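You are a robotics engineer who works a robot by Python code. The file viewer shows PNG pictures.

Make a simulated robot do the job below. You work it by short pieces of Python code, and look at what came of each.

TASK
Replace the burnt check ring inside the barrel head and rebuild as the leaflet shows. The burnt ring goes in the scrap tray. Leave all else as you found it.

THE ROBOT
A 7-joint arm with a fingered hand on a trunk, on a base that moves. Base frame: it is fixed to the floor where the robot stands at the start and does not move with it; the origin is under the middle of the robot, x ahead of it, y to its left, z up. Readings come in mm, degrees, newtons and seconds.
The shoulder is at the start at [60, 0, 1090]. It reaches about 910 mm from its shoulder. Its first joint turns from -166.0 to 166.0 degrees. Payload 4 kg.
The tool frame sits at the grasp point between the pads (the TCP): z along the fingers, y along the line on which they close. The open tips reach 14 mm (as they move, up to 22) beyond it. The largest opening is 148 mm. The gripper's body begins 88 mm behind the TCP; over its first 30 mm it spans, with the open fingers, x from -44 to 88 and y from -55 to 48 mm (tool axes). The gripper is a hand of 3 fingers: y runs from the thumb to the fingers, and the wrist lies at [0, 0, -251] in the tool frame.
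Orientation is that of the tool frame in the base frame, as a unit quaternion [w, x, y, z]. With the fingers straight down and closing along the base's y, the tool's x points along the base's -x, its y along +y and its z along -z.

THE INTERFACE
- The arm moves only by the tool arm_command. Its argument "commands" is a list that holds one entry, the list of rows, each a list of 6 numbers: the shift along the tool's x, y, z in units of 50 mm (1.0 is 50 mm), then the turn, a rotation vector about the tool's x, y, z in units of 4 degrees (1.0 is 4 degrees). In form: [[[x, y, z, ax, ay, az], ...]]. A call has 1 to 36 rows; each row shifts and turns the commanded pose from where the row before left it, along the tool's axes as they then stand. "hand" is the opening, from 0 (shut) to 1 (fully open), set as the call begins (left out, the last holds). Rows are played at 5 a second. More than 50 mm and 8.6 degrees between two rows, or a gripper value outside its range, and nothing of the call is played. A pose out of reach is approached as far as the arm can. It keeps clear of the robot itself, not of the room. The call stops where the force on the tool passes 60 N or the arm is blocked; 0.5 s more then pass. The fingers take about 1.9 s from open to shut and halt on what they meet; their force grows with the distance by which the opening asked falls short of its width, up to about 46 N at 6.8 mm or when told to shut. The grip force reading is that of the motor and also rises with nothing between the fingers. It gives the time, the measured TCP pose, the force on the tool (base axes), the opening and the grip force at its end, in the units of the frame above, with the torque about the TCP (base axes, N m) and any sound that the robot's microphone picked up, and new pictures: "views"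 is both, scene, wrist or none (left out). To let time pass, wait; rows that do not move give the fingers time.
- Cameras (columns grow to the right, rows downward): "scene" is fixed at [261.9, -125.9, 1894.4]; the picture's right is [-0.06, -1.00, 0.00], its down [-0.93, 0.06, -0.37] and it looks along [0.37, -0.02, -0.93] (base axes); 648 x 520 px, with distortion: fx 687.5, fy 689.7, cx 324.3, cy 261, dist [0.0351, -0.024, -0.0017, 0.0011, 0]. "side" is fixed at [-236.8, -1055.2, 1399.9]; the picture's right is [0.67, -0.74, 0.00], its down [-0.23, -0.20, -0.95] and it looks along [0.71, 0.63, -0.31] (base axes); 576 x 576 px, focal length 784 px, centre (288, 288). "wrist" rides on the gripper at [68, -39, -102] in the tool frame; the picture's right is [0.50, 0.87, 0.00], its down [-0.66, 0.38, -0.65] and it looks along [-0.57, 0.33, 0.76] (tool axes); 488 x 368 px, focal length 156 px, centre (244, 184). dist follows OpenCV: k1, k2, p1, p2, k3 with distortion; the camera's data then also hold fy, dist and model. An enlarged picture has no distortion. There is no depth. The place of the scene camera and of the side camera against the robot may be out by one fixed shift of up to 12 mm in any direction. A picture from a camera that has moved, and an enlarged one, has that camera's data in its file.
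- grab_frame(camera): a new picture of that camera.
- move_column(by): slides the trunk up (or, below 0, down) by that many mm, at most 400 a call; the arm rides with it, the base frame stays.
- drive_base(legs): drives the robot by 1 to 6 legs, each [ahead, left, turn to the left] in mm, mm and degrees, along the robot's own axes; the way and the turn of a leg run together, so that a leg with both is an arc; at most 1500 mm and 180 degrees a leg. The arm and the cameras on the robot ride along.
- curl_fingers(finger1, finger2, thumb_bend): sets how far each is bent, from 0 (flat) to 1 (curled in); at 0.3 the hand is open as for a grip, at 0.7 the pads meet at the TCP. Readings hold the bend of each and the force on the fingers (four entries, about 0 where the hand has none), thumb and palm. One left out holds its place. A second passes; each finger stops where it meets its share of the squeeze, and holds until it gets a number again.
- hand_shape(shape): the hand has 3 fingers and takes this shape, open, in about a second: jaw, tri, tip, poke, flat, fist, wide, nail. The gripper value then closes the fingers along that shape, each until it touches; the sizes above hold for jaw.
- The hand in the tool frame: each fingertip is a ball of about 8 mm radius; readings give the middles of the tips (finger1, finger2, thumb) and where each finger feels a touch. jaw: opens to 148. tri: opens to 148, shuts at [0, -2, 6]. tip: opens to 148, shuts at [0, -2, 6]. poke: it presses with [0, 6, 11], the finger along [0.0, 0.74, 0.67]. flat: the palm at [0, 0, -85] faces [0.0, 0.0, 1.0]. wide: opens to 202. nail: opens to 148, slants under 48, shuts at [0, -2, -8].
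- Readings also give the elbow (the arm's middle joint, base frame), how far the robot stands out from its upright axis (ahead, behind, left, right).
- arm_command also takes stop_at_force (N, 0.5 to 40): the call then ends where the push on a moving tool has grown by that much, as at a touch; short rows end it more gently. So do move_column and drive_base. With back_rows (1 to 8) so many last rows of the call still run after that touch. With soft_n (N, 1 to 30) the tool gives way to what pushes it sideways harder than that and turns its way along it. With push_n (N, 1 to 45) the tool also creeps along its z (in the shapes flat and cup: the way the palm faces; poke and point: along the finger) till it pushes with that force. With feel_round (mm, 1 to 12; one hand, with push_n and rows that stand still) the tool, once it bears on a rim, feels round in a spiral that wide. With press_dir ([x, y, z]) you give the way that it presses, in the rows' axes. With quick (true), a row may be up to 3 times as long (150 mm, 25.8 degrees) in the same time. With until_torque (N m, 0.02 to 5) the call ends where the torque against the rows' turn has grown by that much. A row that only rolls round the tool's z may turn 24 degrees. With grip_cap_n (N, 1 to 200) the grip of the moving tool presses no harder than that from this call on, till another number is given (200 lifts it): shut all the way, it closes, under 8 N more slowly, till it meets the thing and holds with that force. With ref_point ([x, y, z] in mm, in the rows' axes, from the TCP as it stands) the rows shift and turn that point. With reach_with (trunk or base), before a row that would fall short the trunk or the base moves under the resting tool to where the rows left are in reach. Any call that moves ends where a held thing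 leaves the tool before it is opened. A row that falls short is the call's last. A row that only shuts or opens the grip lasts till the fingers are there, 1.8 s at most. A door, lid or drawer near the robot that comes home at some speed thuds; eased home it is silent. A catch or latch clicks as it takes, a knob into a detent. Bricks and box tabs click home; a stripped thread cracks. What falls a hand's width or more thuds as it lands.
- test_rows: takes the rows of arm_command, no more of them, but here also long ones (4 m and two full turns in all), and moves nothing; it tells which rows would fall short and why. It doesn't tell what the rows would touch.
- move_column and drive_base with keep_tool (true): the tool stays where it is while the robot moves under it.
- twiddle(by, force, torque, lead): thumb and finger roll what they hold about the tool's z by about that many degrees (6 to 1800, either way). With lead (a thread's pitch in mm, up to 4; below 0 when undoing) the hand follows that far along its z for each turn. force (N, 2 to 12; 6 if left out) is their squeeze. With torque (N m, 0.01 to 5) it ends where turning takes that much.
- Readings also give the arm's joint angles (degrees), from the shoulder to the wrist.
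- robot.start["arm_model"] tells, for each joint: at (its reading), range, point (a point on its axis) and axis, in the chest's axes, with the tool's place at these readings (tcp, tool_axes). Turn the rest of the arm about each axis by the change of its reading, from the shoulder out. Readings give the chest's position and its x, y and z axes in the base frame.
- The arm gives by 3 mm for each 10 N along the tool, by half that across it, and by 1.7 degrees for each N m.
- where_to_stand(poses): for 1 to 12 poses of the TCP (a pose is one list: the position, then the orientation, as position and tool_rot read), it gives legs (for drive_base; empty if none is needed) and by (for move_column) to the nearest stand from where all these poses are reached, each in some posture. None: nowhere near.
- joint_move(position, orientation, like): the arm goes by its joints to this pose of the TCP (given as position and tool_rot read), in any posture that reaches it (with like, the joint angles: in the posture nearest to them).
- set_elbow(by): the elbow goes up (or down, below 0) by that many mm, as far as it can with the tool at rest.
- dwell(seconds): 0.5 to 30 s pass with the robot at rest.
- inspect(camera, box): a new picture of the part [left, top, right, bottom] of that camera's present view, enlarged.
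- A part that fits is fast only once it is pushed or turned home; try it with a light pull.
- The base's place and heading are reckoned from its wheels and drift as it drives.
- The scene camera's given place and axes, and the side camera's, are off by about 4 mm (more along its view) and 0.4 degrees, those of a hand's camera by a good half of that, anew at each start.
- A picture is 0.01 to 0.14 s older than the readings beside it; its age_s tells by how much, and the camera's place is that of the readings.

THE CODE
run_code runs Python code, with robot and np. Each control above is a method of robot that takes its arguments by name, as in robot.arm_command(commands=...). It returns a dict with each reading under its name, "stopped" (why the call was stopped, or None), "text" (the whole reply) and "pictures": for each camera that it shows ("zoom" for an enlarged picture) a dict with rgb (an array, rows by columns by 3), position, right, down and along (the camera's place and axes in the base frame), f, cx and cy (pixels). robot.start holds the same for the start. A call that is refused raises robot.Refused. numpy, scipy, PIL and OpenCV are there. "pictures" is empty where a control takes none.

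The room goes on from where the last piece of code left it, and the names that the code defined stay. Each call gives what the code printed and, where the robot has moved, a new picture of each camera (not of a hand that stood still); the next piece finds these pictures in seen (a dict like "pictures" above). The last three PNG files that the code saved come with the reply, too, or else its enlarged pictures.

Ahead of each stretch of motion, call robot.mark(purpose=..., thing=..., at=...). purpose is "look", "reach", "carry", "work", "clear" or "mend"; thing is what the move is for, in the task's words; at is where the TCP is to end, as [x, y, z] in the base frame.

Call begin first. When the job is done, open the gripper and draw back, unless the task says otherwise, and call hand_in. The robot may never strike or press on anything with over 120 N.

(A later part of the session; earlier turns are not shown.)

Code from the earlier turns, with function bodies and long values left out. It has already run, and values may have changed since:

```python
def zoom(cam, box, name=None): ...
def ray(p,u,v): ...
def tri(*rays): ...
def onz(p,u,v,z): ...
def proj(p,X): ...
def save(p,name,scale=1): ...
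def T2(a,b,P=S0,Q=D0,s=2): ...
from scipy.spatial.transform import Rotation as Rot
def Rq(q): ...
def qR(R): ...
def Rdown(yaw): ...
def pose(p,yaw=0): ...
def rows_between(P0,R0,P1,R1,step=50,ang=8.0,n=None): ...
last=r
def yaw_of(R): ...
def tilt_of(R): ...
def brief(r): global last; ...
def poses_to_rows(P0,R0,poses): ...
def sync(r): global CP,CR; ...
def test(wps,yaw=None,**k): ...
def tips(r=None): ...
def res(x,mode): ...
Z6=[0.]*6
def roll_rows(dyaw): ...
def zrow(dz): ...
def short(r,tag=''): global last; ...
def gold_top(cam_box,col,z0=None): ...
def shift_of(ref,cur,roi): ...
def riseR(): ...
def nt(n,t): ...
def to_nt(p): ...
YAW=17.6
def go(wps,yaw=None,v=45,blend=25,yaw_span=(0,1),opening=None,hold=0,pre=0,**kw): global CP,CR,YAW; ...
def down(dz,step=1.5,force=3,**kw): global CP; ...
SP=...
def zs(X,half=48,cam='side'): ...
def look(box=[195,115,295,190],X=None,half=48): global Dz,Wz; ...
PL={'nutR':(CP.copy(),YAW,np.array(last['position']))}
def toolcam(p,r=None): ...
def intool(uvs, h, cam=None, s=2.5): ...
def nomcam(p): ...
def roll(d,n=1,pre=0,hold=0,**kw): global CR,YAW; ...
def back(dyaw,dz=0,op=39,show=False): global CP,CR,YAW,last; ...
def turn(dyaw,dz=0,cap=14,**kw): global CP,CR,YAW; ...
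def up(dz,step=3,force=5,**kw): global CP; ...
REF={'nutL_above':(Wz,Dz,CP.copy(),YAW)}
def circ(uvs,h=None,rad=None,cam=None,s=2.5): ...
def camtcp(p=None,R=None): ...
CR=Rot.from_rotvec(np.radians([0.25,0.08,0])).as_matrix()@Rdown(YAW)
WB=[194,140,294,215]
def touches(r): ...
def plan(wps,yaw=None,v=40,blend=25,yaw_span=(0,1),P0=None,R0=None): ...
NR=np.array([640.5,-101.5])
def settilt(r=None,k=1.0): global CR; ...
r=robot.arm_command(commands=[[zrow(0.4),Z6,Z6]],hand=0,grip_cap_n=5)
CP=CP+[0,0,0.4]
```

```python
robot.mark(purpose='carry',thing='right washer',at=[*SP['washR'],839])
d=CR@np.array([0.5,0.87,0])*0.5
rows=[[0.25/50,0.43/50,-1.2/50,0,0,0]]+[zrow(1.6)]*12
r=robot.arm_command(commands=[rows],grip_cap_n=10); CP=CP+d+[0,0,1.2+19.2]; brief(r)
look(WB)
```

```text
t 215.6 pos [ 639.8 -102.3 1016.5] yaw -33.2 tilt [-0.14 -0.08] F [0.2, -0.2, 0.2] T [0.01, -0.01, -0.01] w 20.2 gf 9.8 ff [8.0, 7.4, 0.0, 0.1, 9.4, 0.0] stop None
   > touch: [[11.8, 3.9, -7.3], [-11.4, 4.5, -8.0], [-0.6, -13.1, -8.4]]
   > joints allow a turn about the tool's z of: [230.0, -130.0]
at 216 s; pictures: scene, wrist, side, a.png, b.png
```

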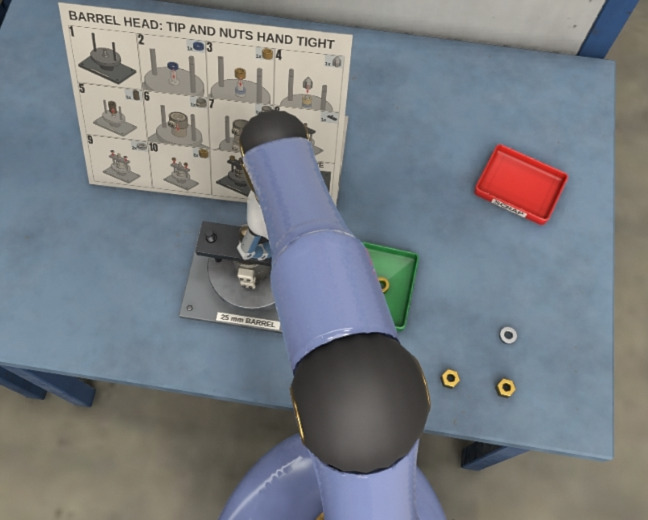

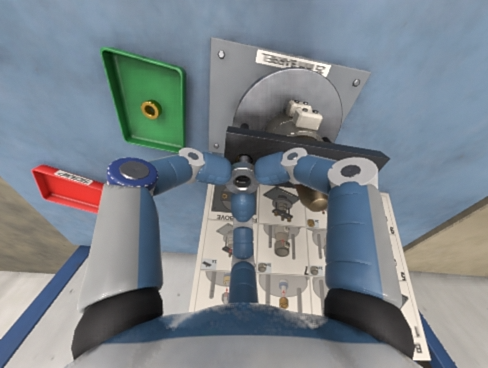

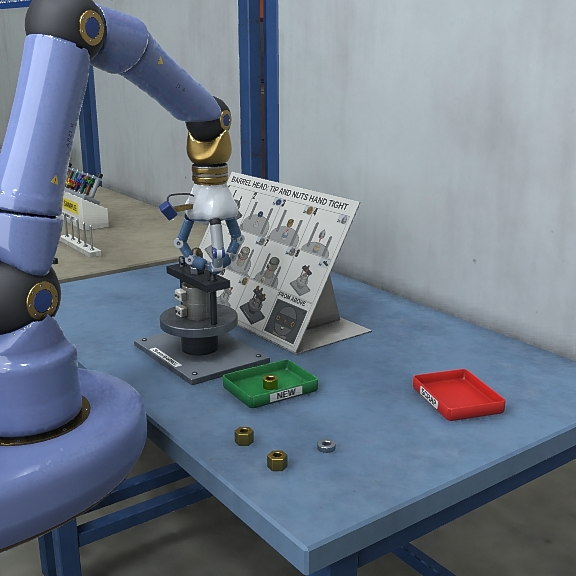

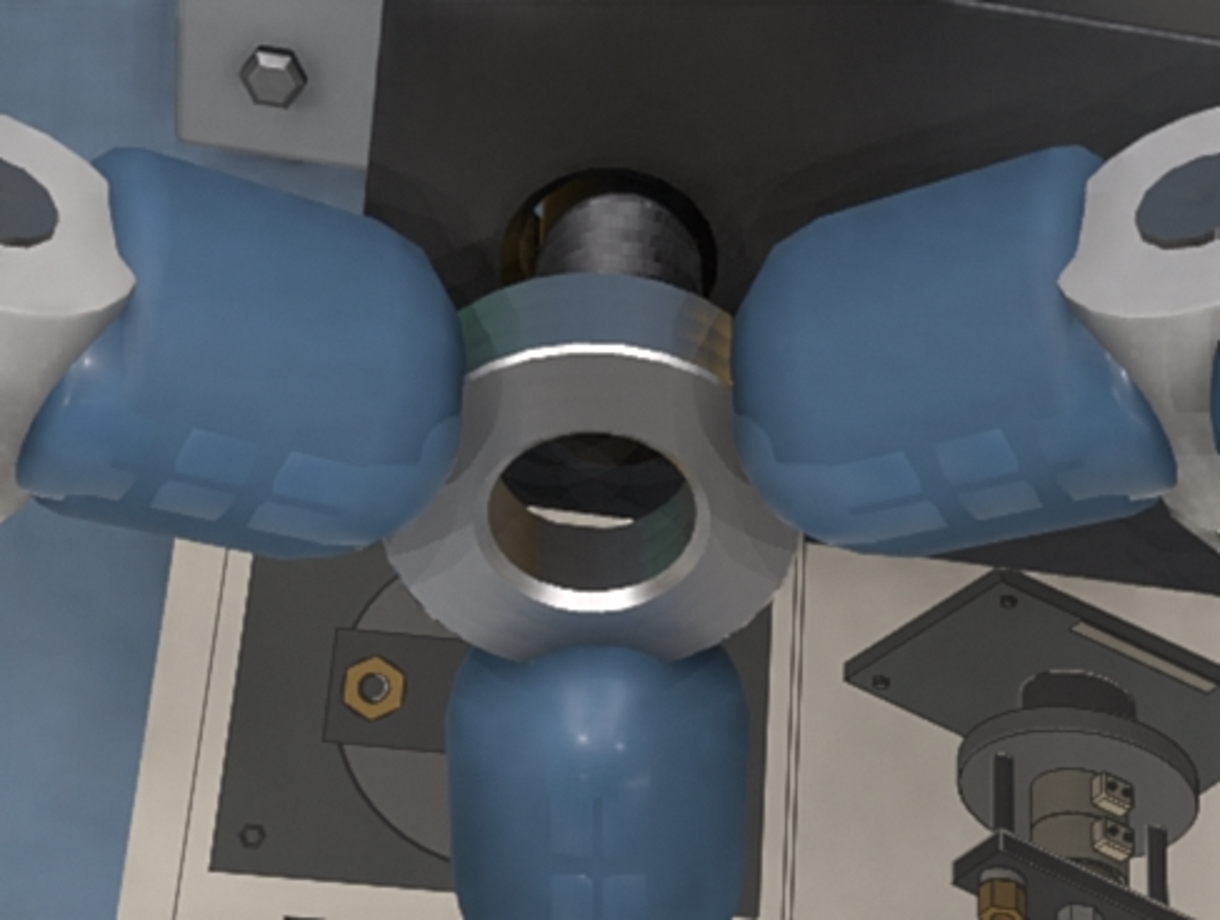

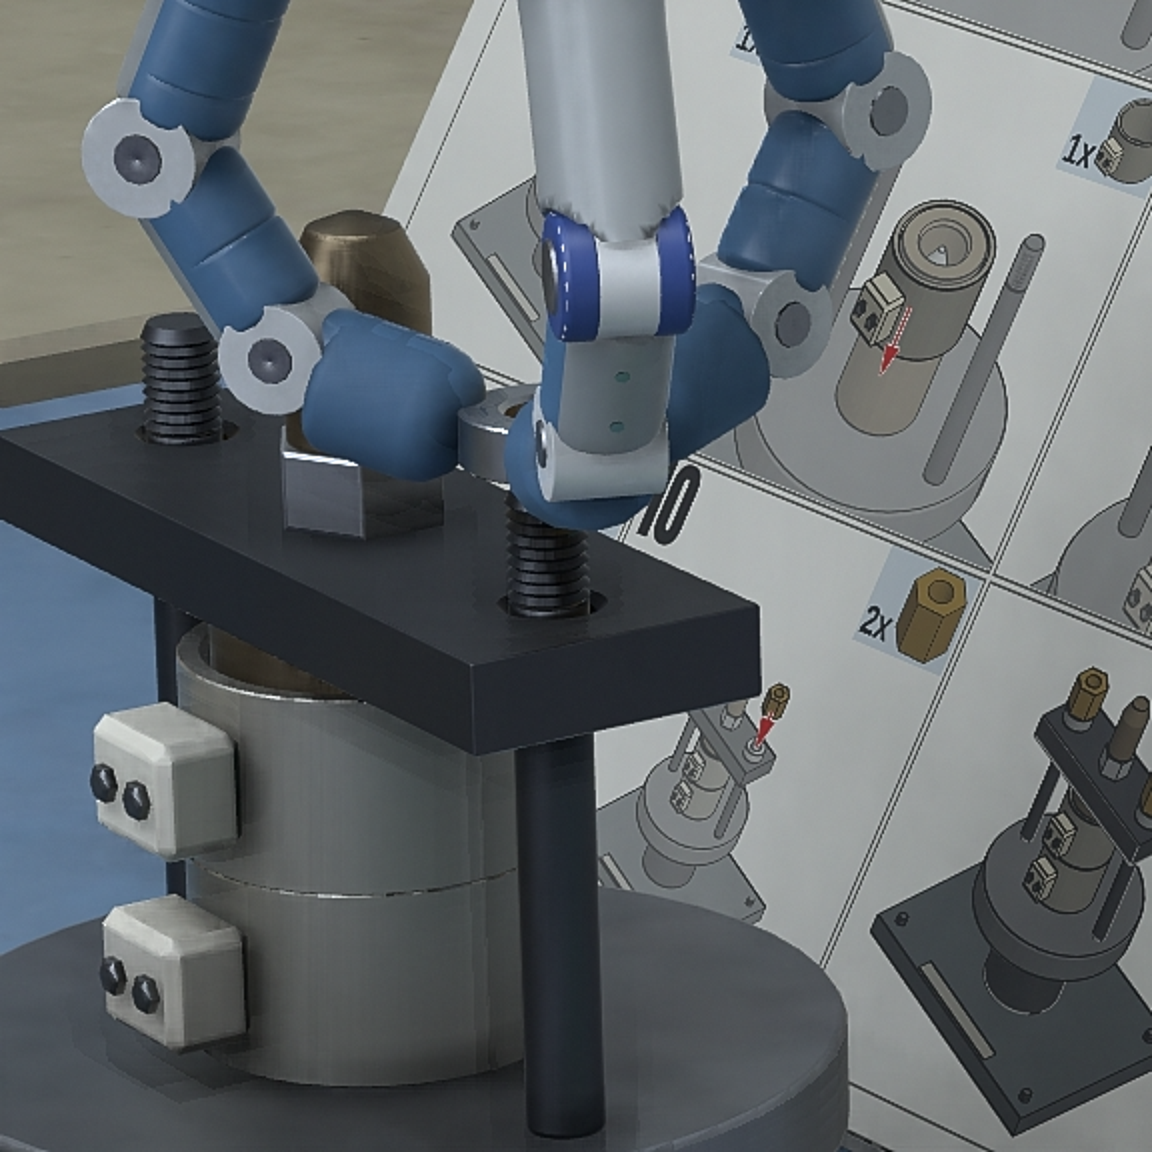

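```python
REF['washR_above']=(Wz,Dz,CP.copy(),YAW)
s=SP['washR']
r=go([[CP[0],CP[1],1045],[615,-200,1035],[*s,920],[*s,845]],blend=25,v=42)
r=down(9,step=1.5,force=2.5)
PL['washR']=(CP.copy(),YAW,np.array(last['position']))
S1=zoom('scene',[193,210,301,297]); save(S1,'c.png',2)
look(WB)
```

```text
t 218.8 pos [ 558.2 -355.3  845.6] yaw -33.1 tilt [-0.03 -0.11] F [-0.7, -0.2, -0.3] T [-0.04, 0.02, 0.0] w 20.1 gf 10.0 ff [7.9, 7.2, 0.1, 0.0, 9.9, 0.0] stop None
   > touch: [[12.5, 4.5, -7.0], [-11.7, 3.6, -8.3], [0.6, -13.8, -8.3]]
   > joints allow a turn about the tool's z of: [320.0, -140.0]
   meas-cmd [ 1.   -0.45  0.6 ] joints [10.4, 28.9, -7.3, 124.5, 7.6, 27.1, -91.8]
t 220.4 pos [ 558.  -355.   840.2] yaw -33.1 tilt [-0.03 -0.11] F [0.0, 0.0, 0.7] T [-0.03, -0.01, 0.0] w 20.3 gf 10.0 ff [8.1, 7.6, 0.0, 0.0, 11.0, 0.0] stop stopped in row 6: the force on the tool changed by as much as was asked; the commanded pose now lies on the row's line, as far along as the tool got
   > touch: [[12.4, 4.0, -7.4], [-10.2, 4.2, -8.1], [-0.3, -14.0, -8.1]]
   > joints allow a turn about the tool's z of: [320.0, -140.0]
   > stopped in row 6: the force on the tool changed by as much as was asked; the commanded pose now lies on the row's line, as far along as the tool got
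at 220 s; pictures: scene, wrist, side, c.png, a.png, b.png
```

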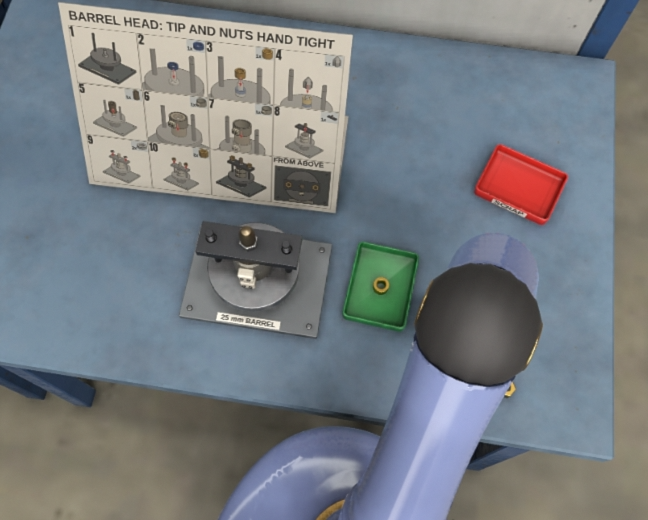

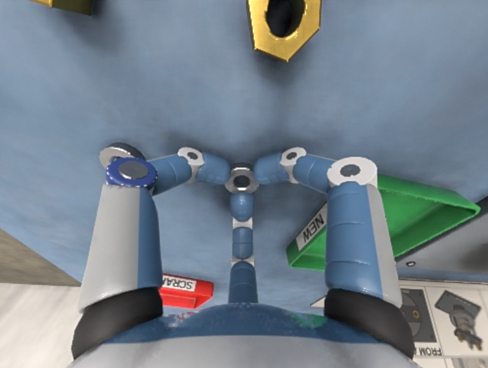

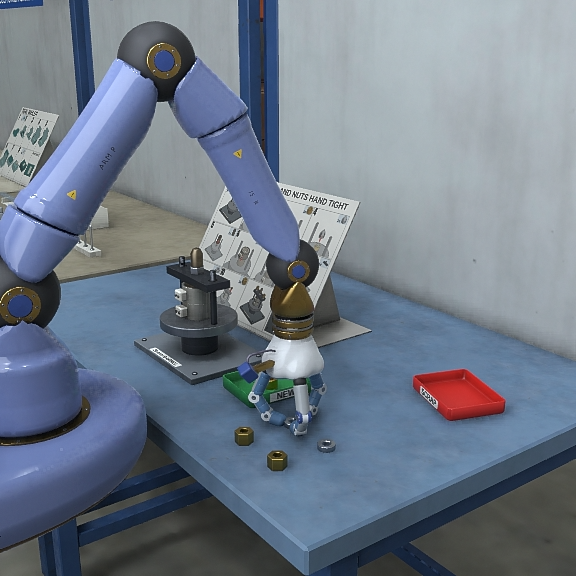

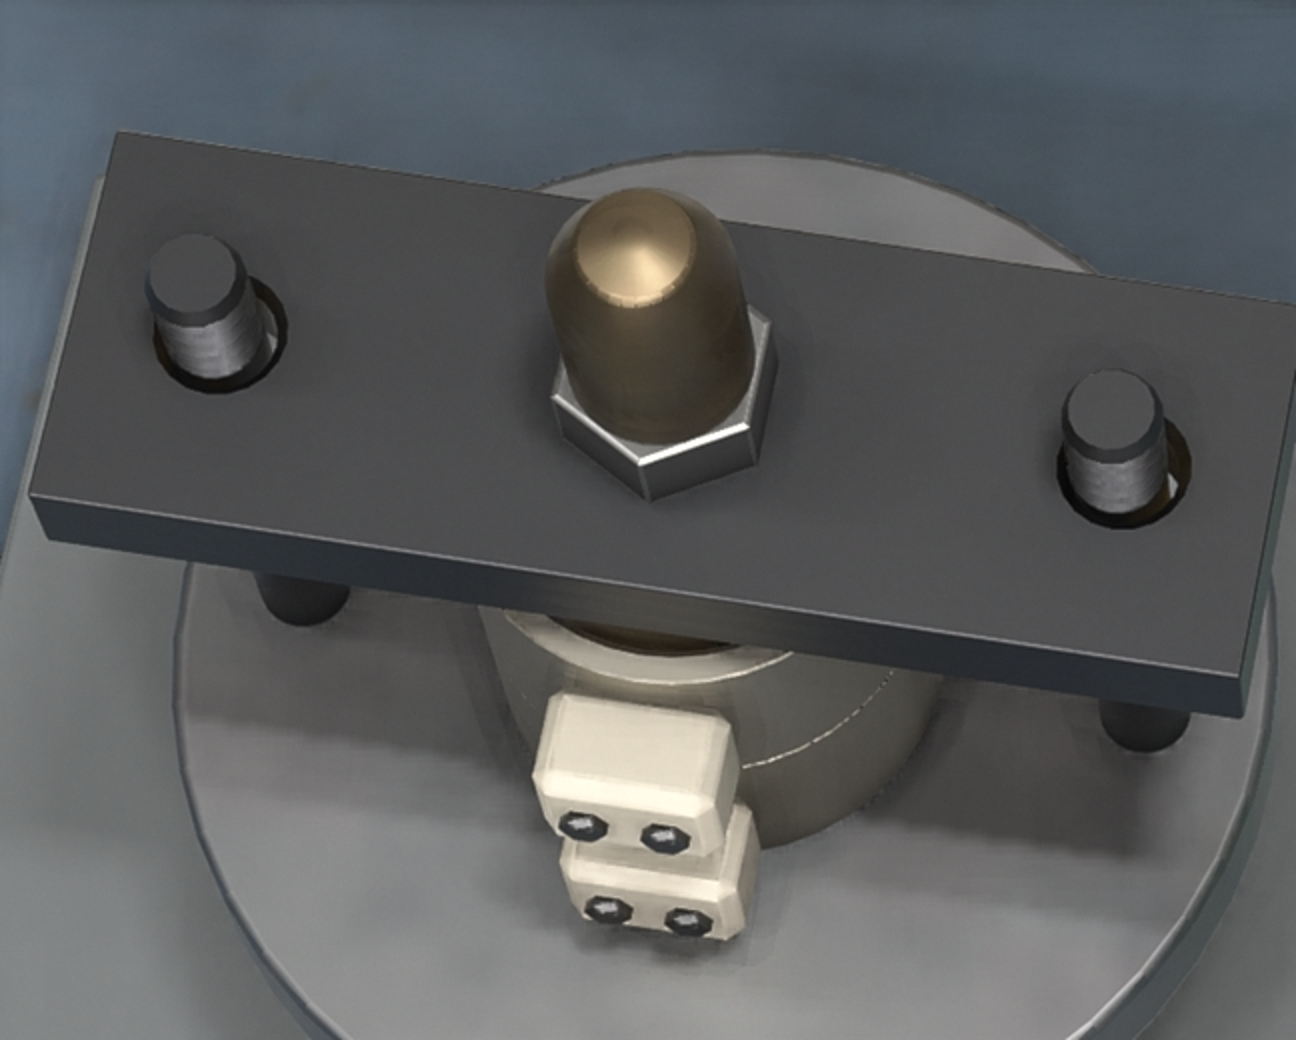

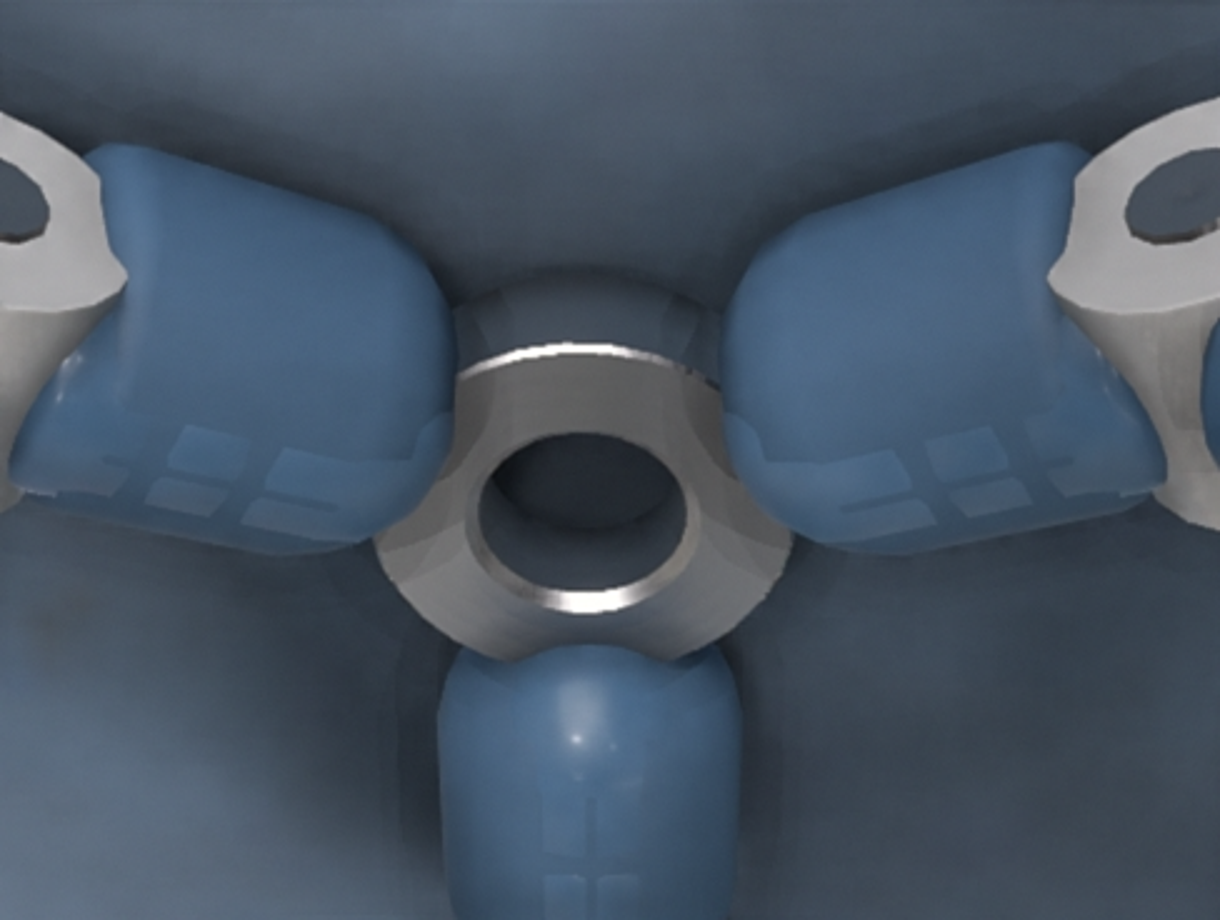

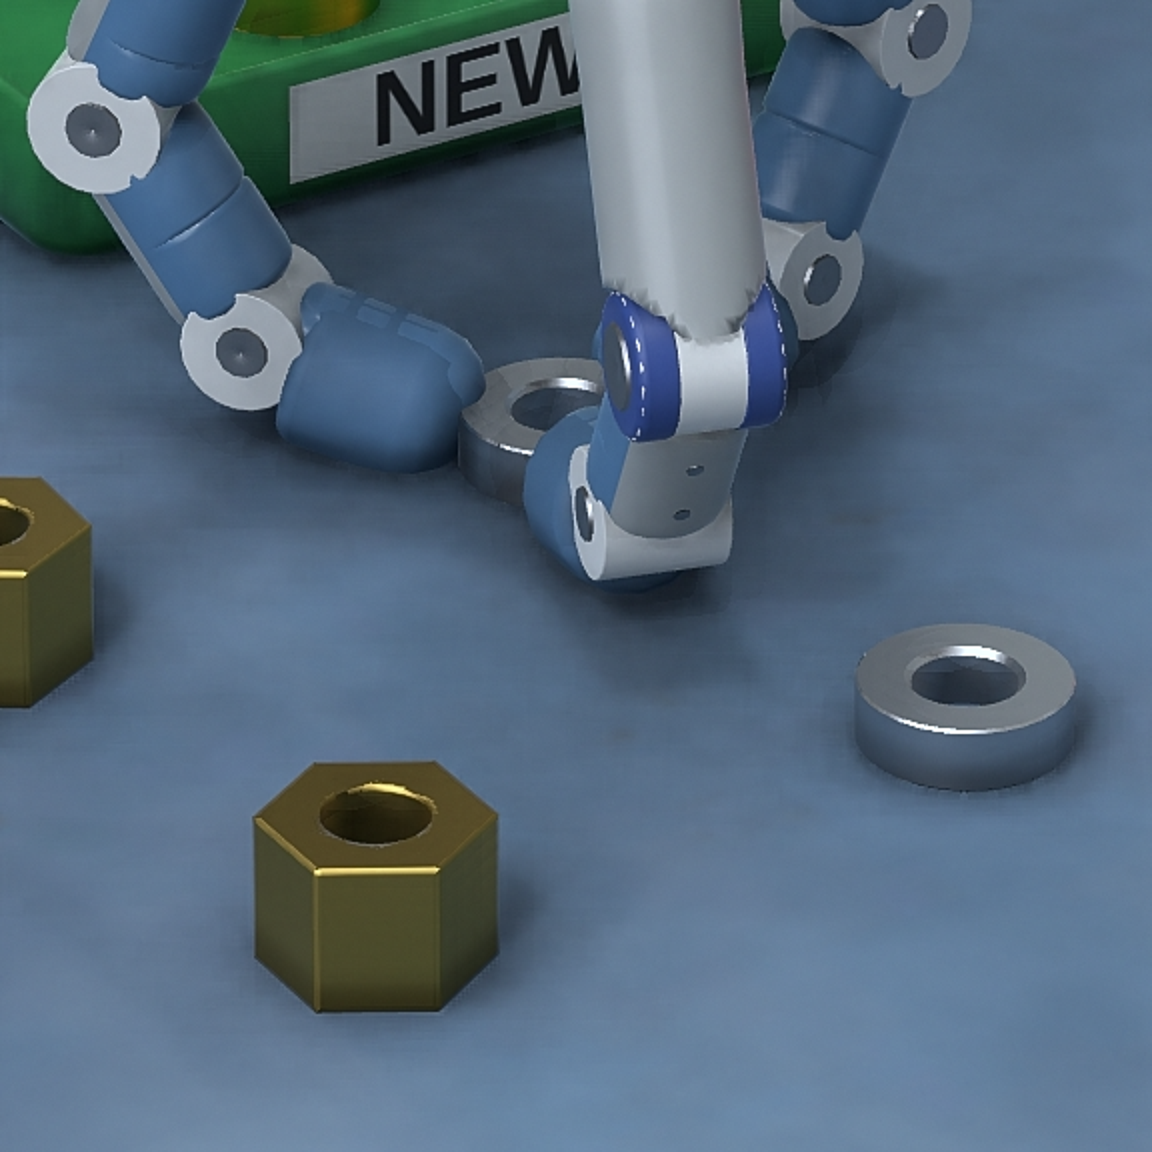

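```python
CP=np.array([557.6,-355.0,839.8]); PL['washR']=(CP.copy(),YAW,PL['washR'][2])
robot.mark(purpose='clear',thing='right washer',at=[575,-300,960])
r=go([[CP[0],CP[1],900],[580,-290,975]],opening=38,pre=1,v=48)
r=robot.hand_shape(shape='tip'); short(r)
C=(np.array([640.2,-101.5])+np.array([662.1,4.4]))/2; print(C)
FZ=C+[-0.1,-0.6]
robot.mark(purpose='reach',thing='flange',at=[*FZ,1027])
r=go([[630,-130,1085],[*FZ,1080],[*FZ,1027]],-42.6,opening=42,blend=30,v=42)
WB2=[174,110,314,216]
look(WB2)
```

```text
t 223.4 pos [ 579.8 -291.9  974. ] yaw -33.1 tilt [-0.03 -0.11] F [0.2, -0.7, -0.2] T [-0.04, -0.05, -0.01] w 38.0 gf 0.0 ff [0.0, 0.1, 0.0, 0.0, 0.0, 0.1] stop None
   > joints allow a turn about the tool's z of: [310.0, -100.0]
   meas-cmd [-0.2 -1.9 -1. ] joints [-0.1, 11.3, -7.0, 120.8, 1.7, 48.0, -76.2]
 t 224.3 [ 579.7 -291.9  973.9] yaw -33.1 F [0.0, -0.4, -0.4] T [0.0, -0.05, -0.03] w 142.0 gf 0.1 ff [0.0, 0.0, 0.1, 0.1, 0.0, 0.0]  
[651.15 -48.55]
t 227.2 pos [ 651.8  -49.9 1026.3] yaw -42.8 tilt [0.04 0.11] F [0.2, 0.5, -0.1] T [-0.01, -0.02, -0.03] w 42.6 gf 0.1 ff [0.0, 0.0, 0.1, 0.0, 0.1, 0.0] stop None
   > joints allow a turn about the tool's z of: [250.0, -190.0]
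   meas-cmd [ 0.75 -0.75 -0.7 ] joints [-23.6, 18.1, 6.3, 100.6, -2.1, 61.3, -28.0]
at 227 s; pictures: scene, wrist, side, a.png, b.png
```

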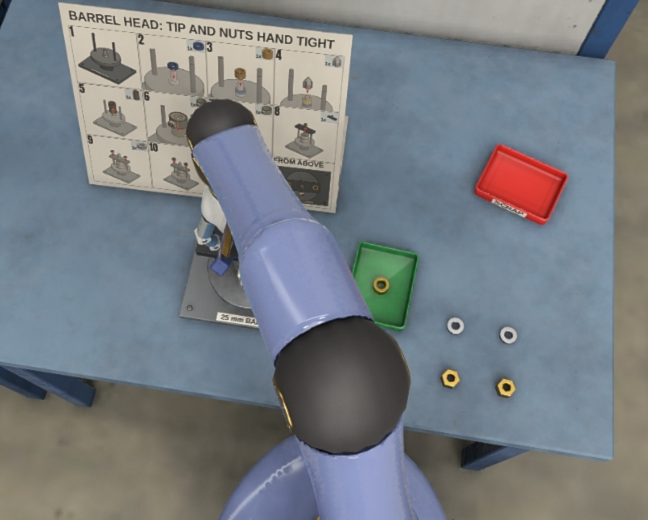

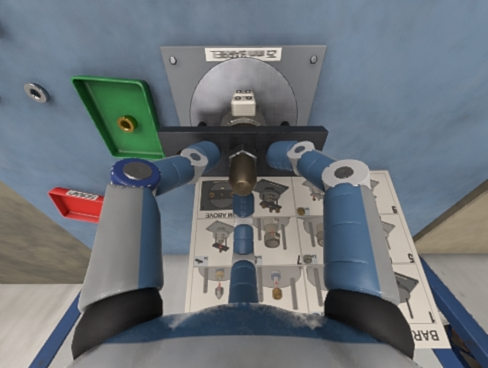

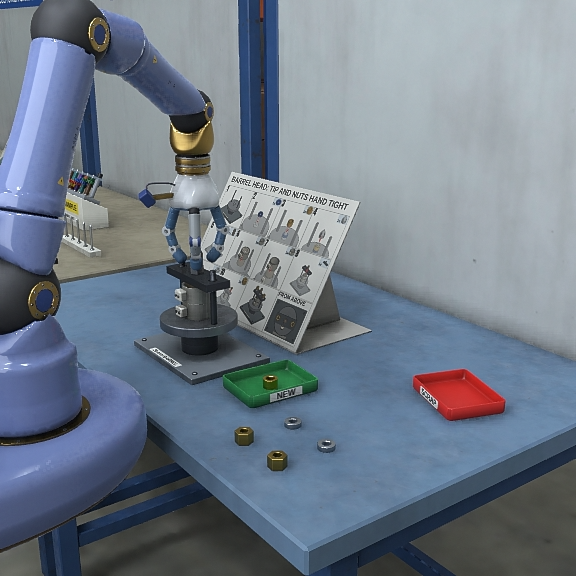

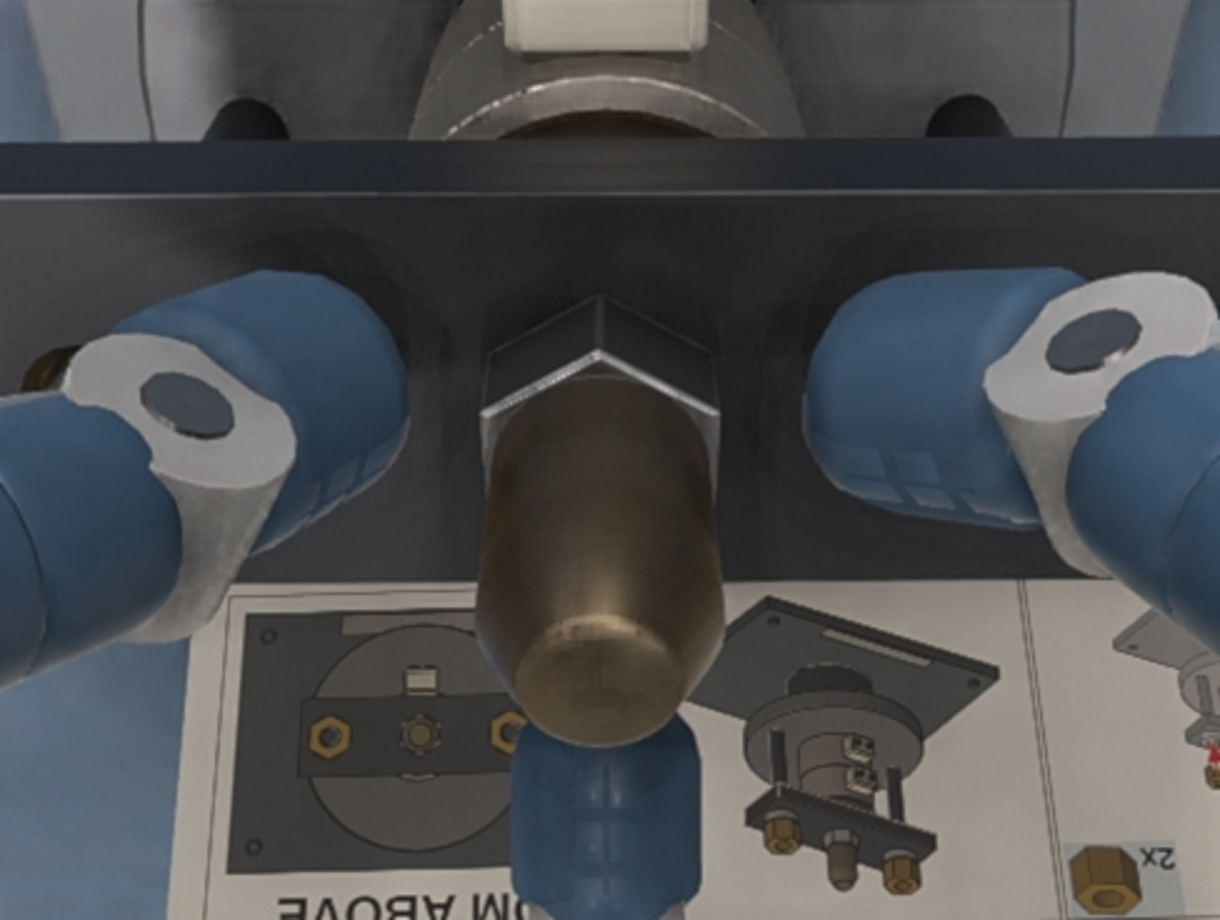

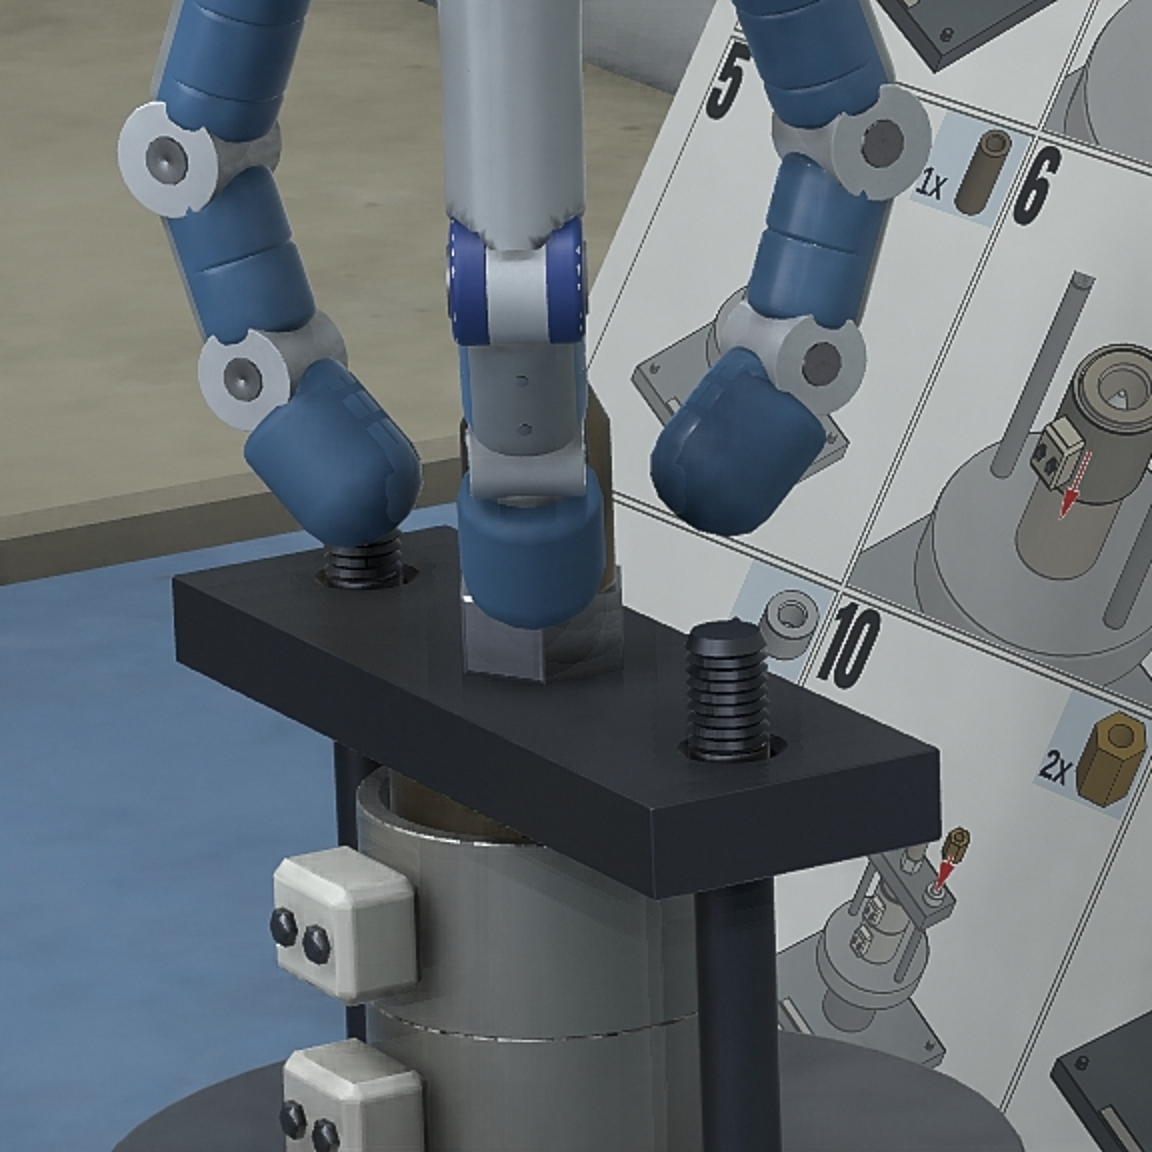

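```python
TC=nomcam(Wz)
for h in (-29,-30):
    Q=intool([(600,193),(600,581)],h); print(h,Q,np.linalg.norm(Q[0]-Q[1]),CR@np.r_[Q.mean(0)[:2],0])
print(proj(TC,[0,0,0])*2.5,camtcp())
```

```text
-29 [[ 20.31 -12.84  29.  ]
 [-22.06  11.35  29.  ]] 48.79339116642955 [ 0.14 -1.14  0.  ]
-30 [[ 19.95 -12.64  30.  ]
 [-22.75  11.74  30.  ]] 49.1670005934313 [ 0.72 -1.28  0.  ]
[609.72 564.75] [ 651.76  -47.55 1024.4 ]
at 227 s; pictures: none, as the robot has not moved
```

```python
SP['flange']=nt(788,-165)
robot.mark(purpose='carry',thing='flange',at=[*SP['flange'],883])
r=robot.arm_command(commands=[[Z6,Z6]],hand=0,grip_cap_n=32); brief(r)
REF['flange_seated']=(zoom('wrist',[144,90,344,240]),None,CP.copy(),YAW)
r=robot.arm_command(commands=[[zrow(x) for x in (2,3,4,5,5,5,5,4,2)]],stop_at_force=18); brief(r)
if not r['stopped']: CP=CP+[0,0,35]
WB3=[144,90,344,240]
look(WB3,X=[651,-49,1020])
```

```text
t 229.1 pos [ 650.6  -48.4 1025.1] yaw -42.8 tilt [0.04 0.11] F [-0.3, 0.3, -0.4] T [0.03, 0.04, 0.03] w 18.2 gf 32.2 ff [28.0, 27.0, 0.0, 0.1, 29.8, 0.0] stop None
   > mean force: [-0.29, -0.34, 0.27]
   > touch: [[8.7, 5.0, 5.4], [-8.6, 5.5, 4.5], [0.4, -10.8, 5.1]]
   > joints allow a turn about the tool's z of: [250.0, -190.0]
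t 231.4 pos [ 652.4  -51.6 1061.5] yaw -42.8 tilt [-0.06  0.15] F [0.2, 0.1, -9.2] T [0.02, 0.02, -0.03] w 18.0 gf 32.3 ff [27.2, 27.5, 0.0, 0.0, 28.2, 0.0] stop None
   > touch: [[9.2, 6.2, 4.7], [-9.6, 5.5, 4.5], [-0.2, -10.7, 5.3]]
   > joints allow a turn about the tool's z of: [210.0, -150.0]
at 231 s; pictures: scene, wrist, side, a.png, b.png
```

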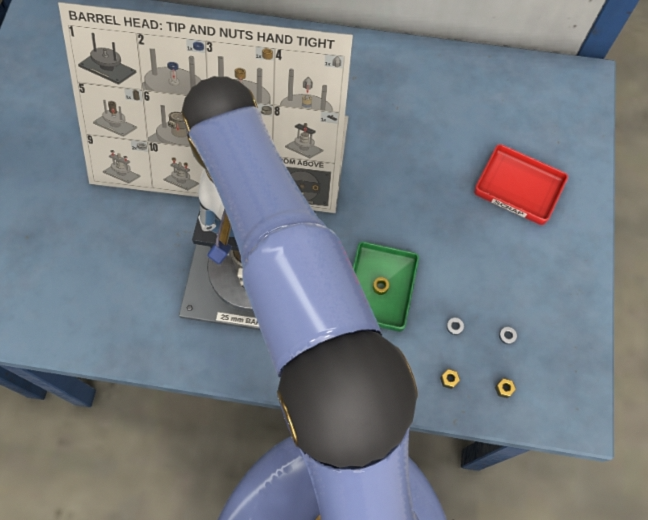

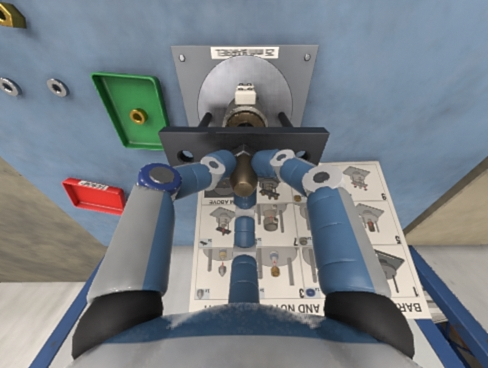

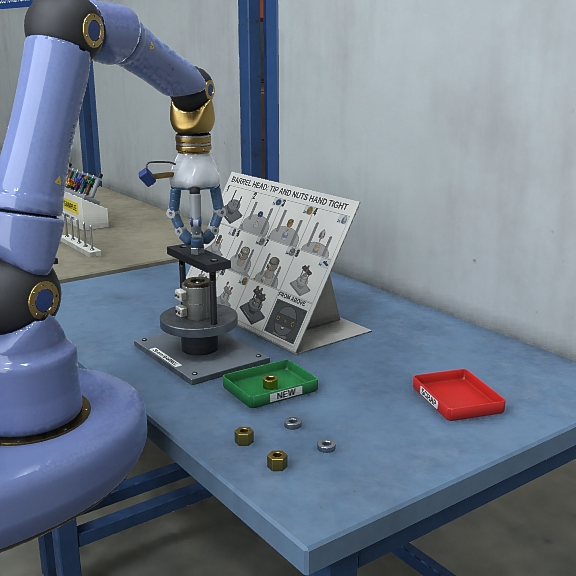

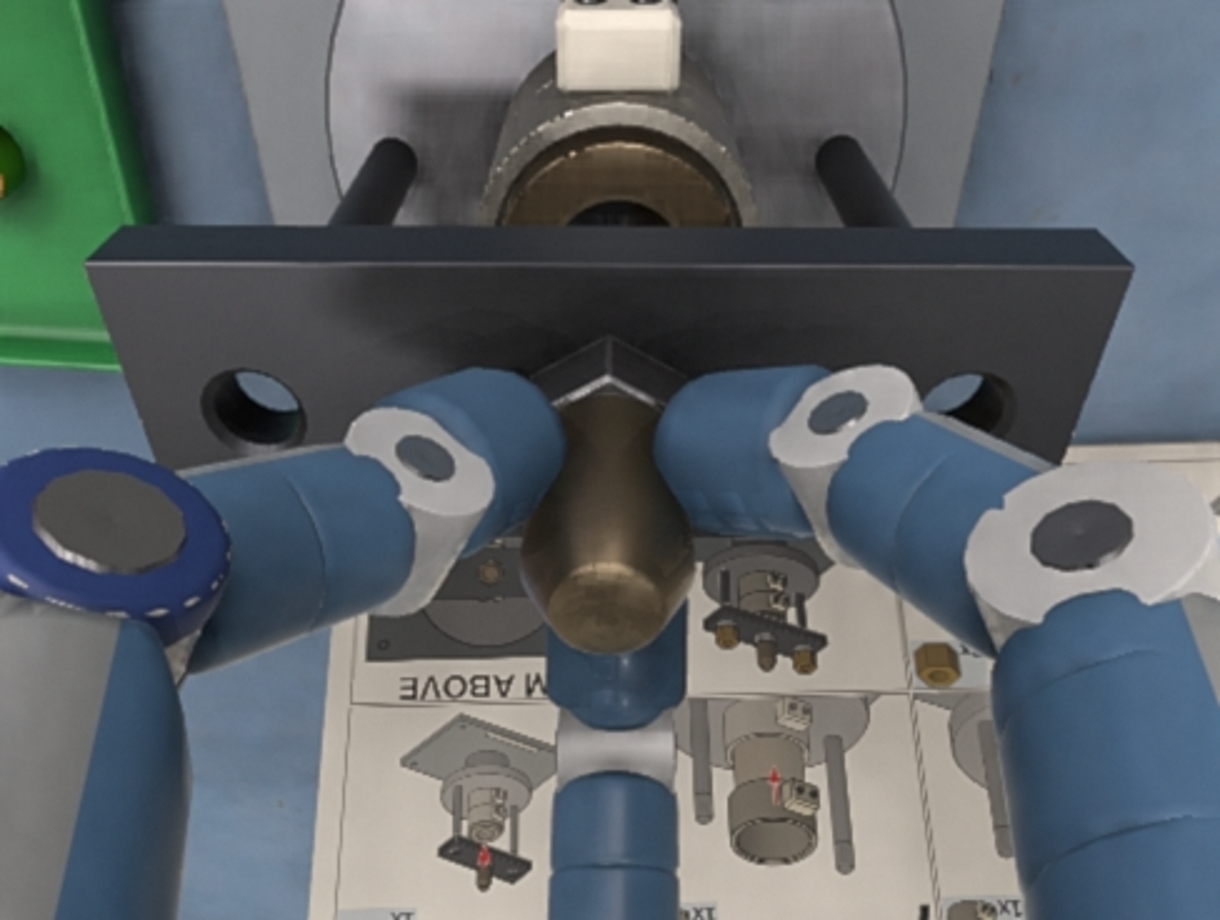

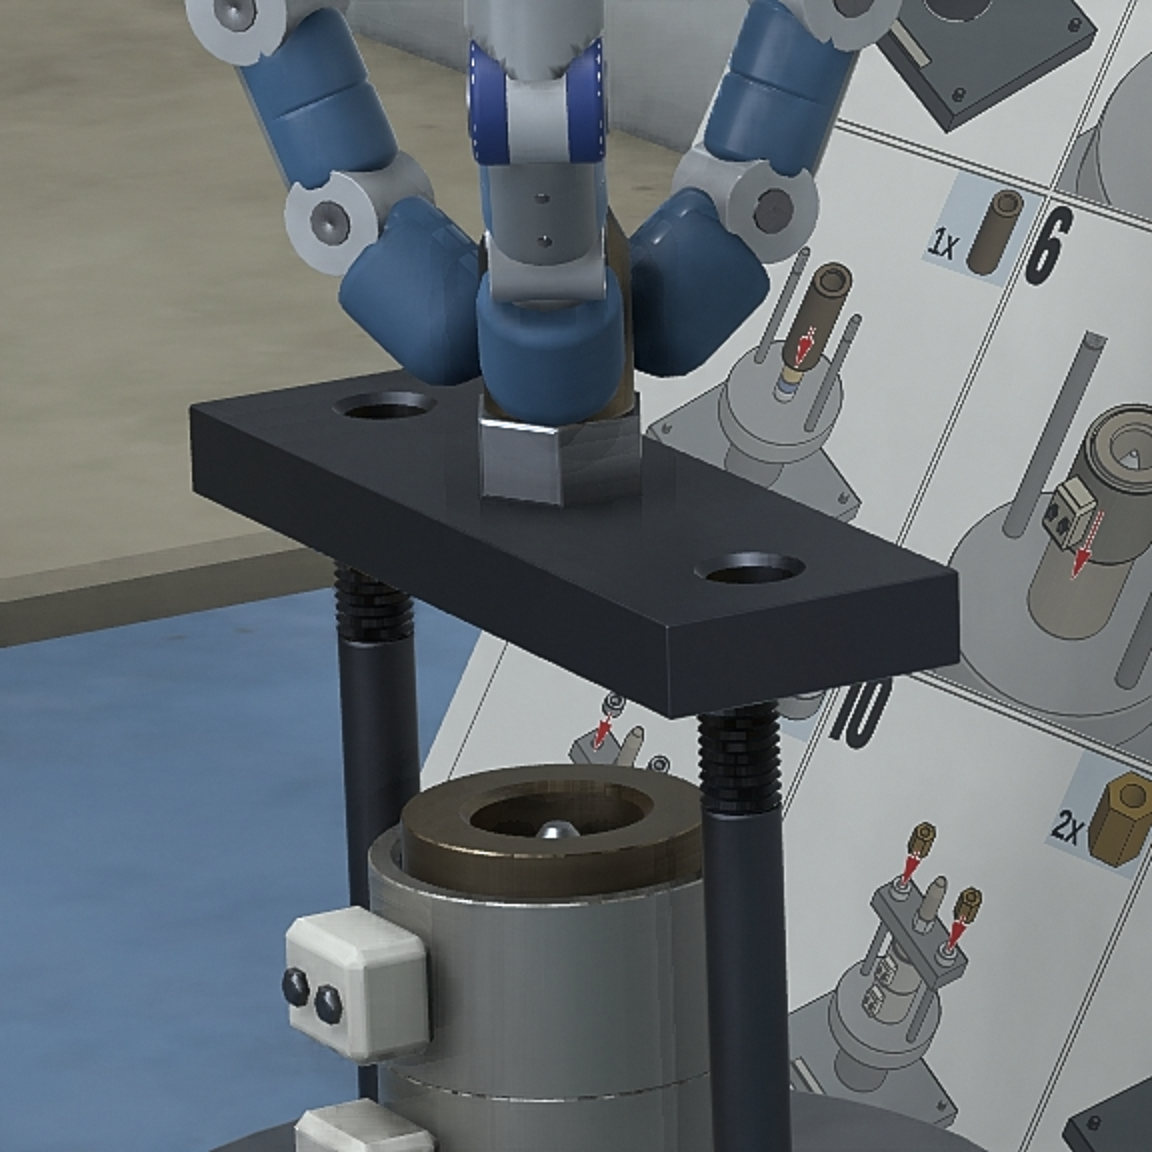

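```python
REF['flange_above']=(Wz,Dz,CP.copy(),YAW)
s=SP['flange']
r=go([[CP[0],CP[1],1085],[*nt(740,-130),1060],[*s,970],[*s,892]],blend=35,v=40)
r=down(14,step=1.8,force=7)
PL['flange']=(CP.copy(),YAW,np.array(last['position']))
S1=zoom('scene',[193,210,301,297]); save(S1,'c.png',2)
look(WB3,X=[*s,860],half=64)
```

```text
t 235.1 pos [ 734.5 -328.6  891. ] yaw -42.8 tilt [-0.06  0.15] F [1.3, -0.1, -8.8] T [0.01, 0.03, -0.05] w 18.4 gf 32.0 ff [28.2, 28.7, 0.0, 0.0, 29.7, 0.0] stop None
   > touch: [[9.0, 6.1, 5.4], [-10.0, 6.7, 5.1], [-0.1, -10.6, 5.4]]
   > joints allow a turn about the tool's z of: [270.0, -150.0]
   meas-cmd [-0.26  0.48 -1.  ] joints [2.6, 41.6, -3.6, 87.5, 3.3, 51.0, -66.0]
t 237.1 pos [ 735.4 -329.6  883.8] yaw -42.8 tilt [0.08 0.21] F [0.1, -0.1, -6.9] T [0.01, -0.03, 0.01] w 18.6 gf 32.3 ff [30.3, 28.8, 0.0, 0.0, 30.1, 0.1] stop stopped in row 8: the force on the tool changed by as much as was asked; the commanded pose now lies on the row's line, as far along as the tool got
   > touch: [[8.9, 5.4, 4.9], [-8.9, 7.3, 5.6], [0.4, -10.5, 4.9]]
   > joints allow a turn about the tool's z of: [270.0, -150.0]
   > stopped in row 8: the force on the tool changed by as much as was asked; the commanded pose now lies on the row's line, as far along as the tool got
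at 237 s; pictures: scene, wrist, side, c.png, a.png, b.png
```

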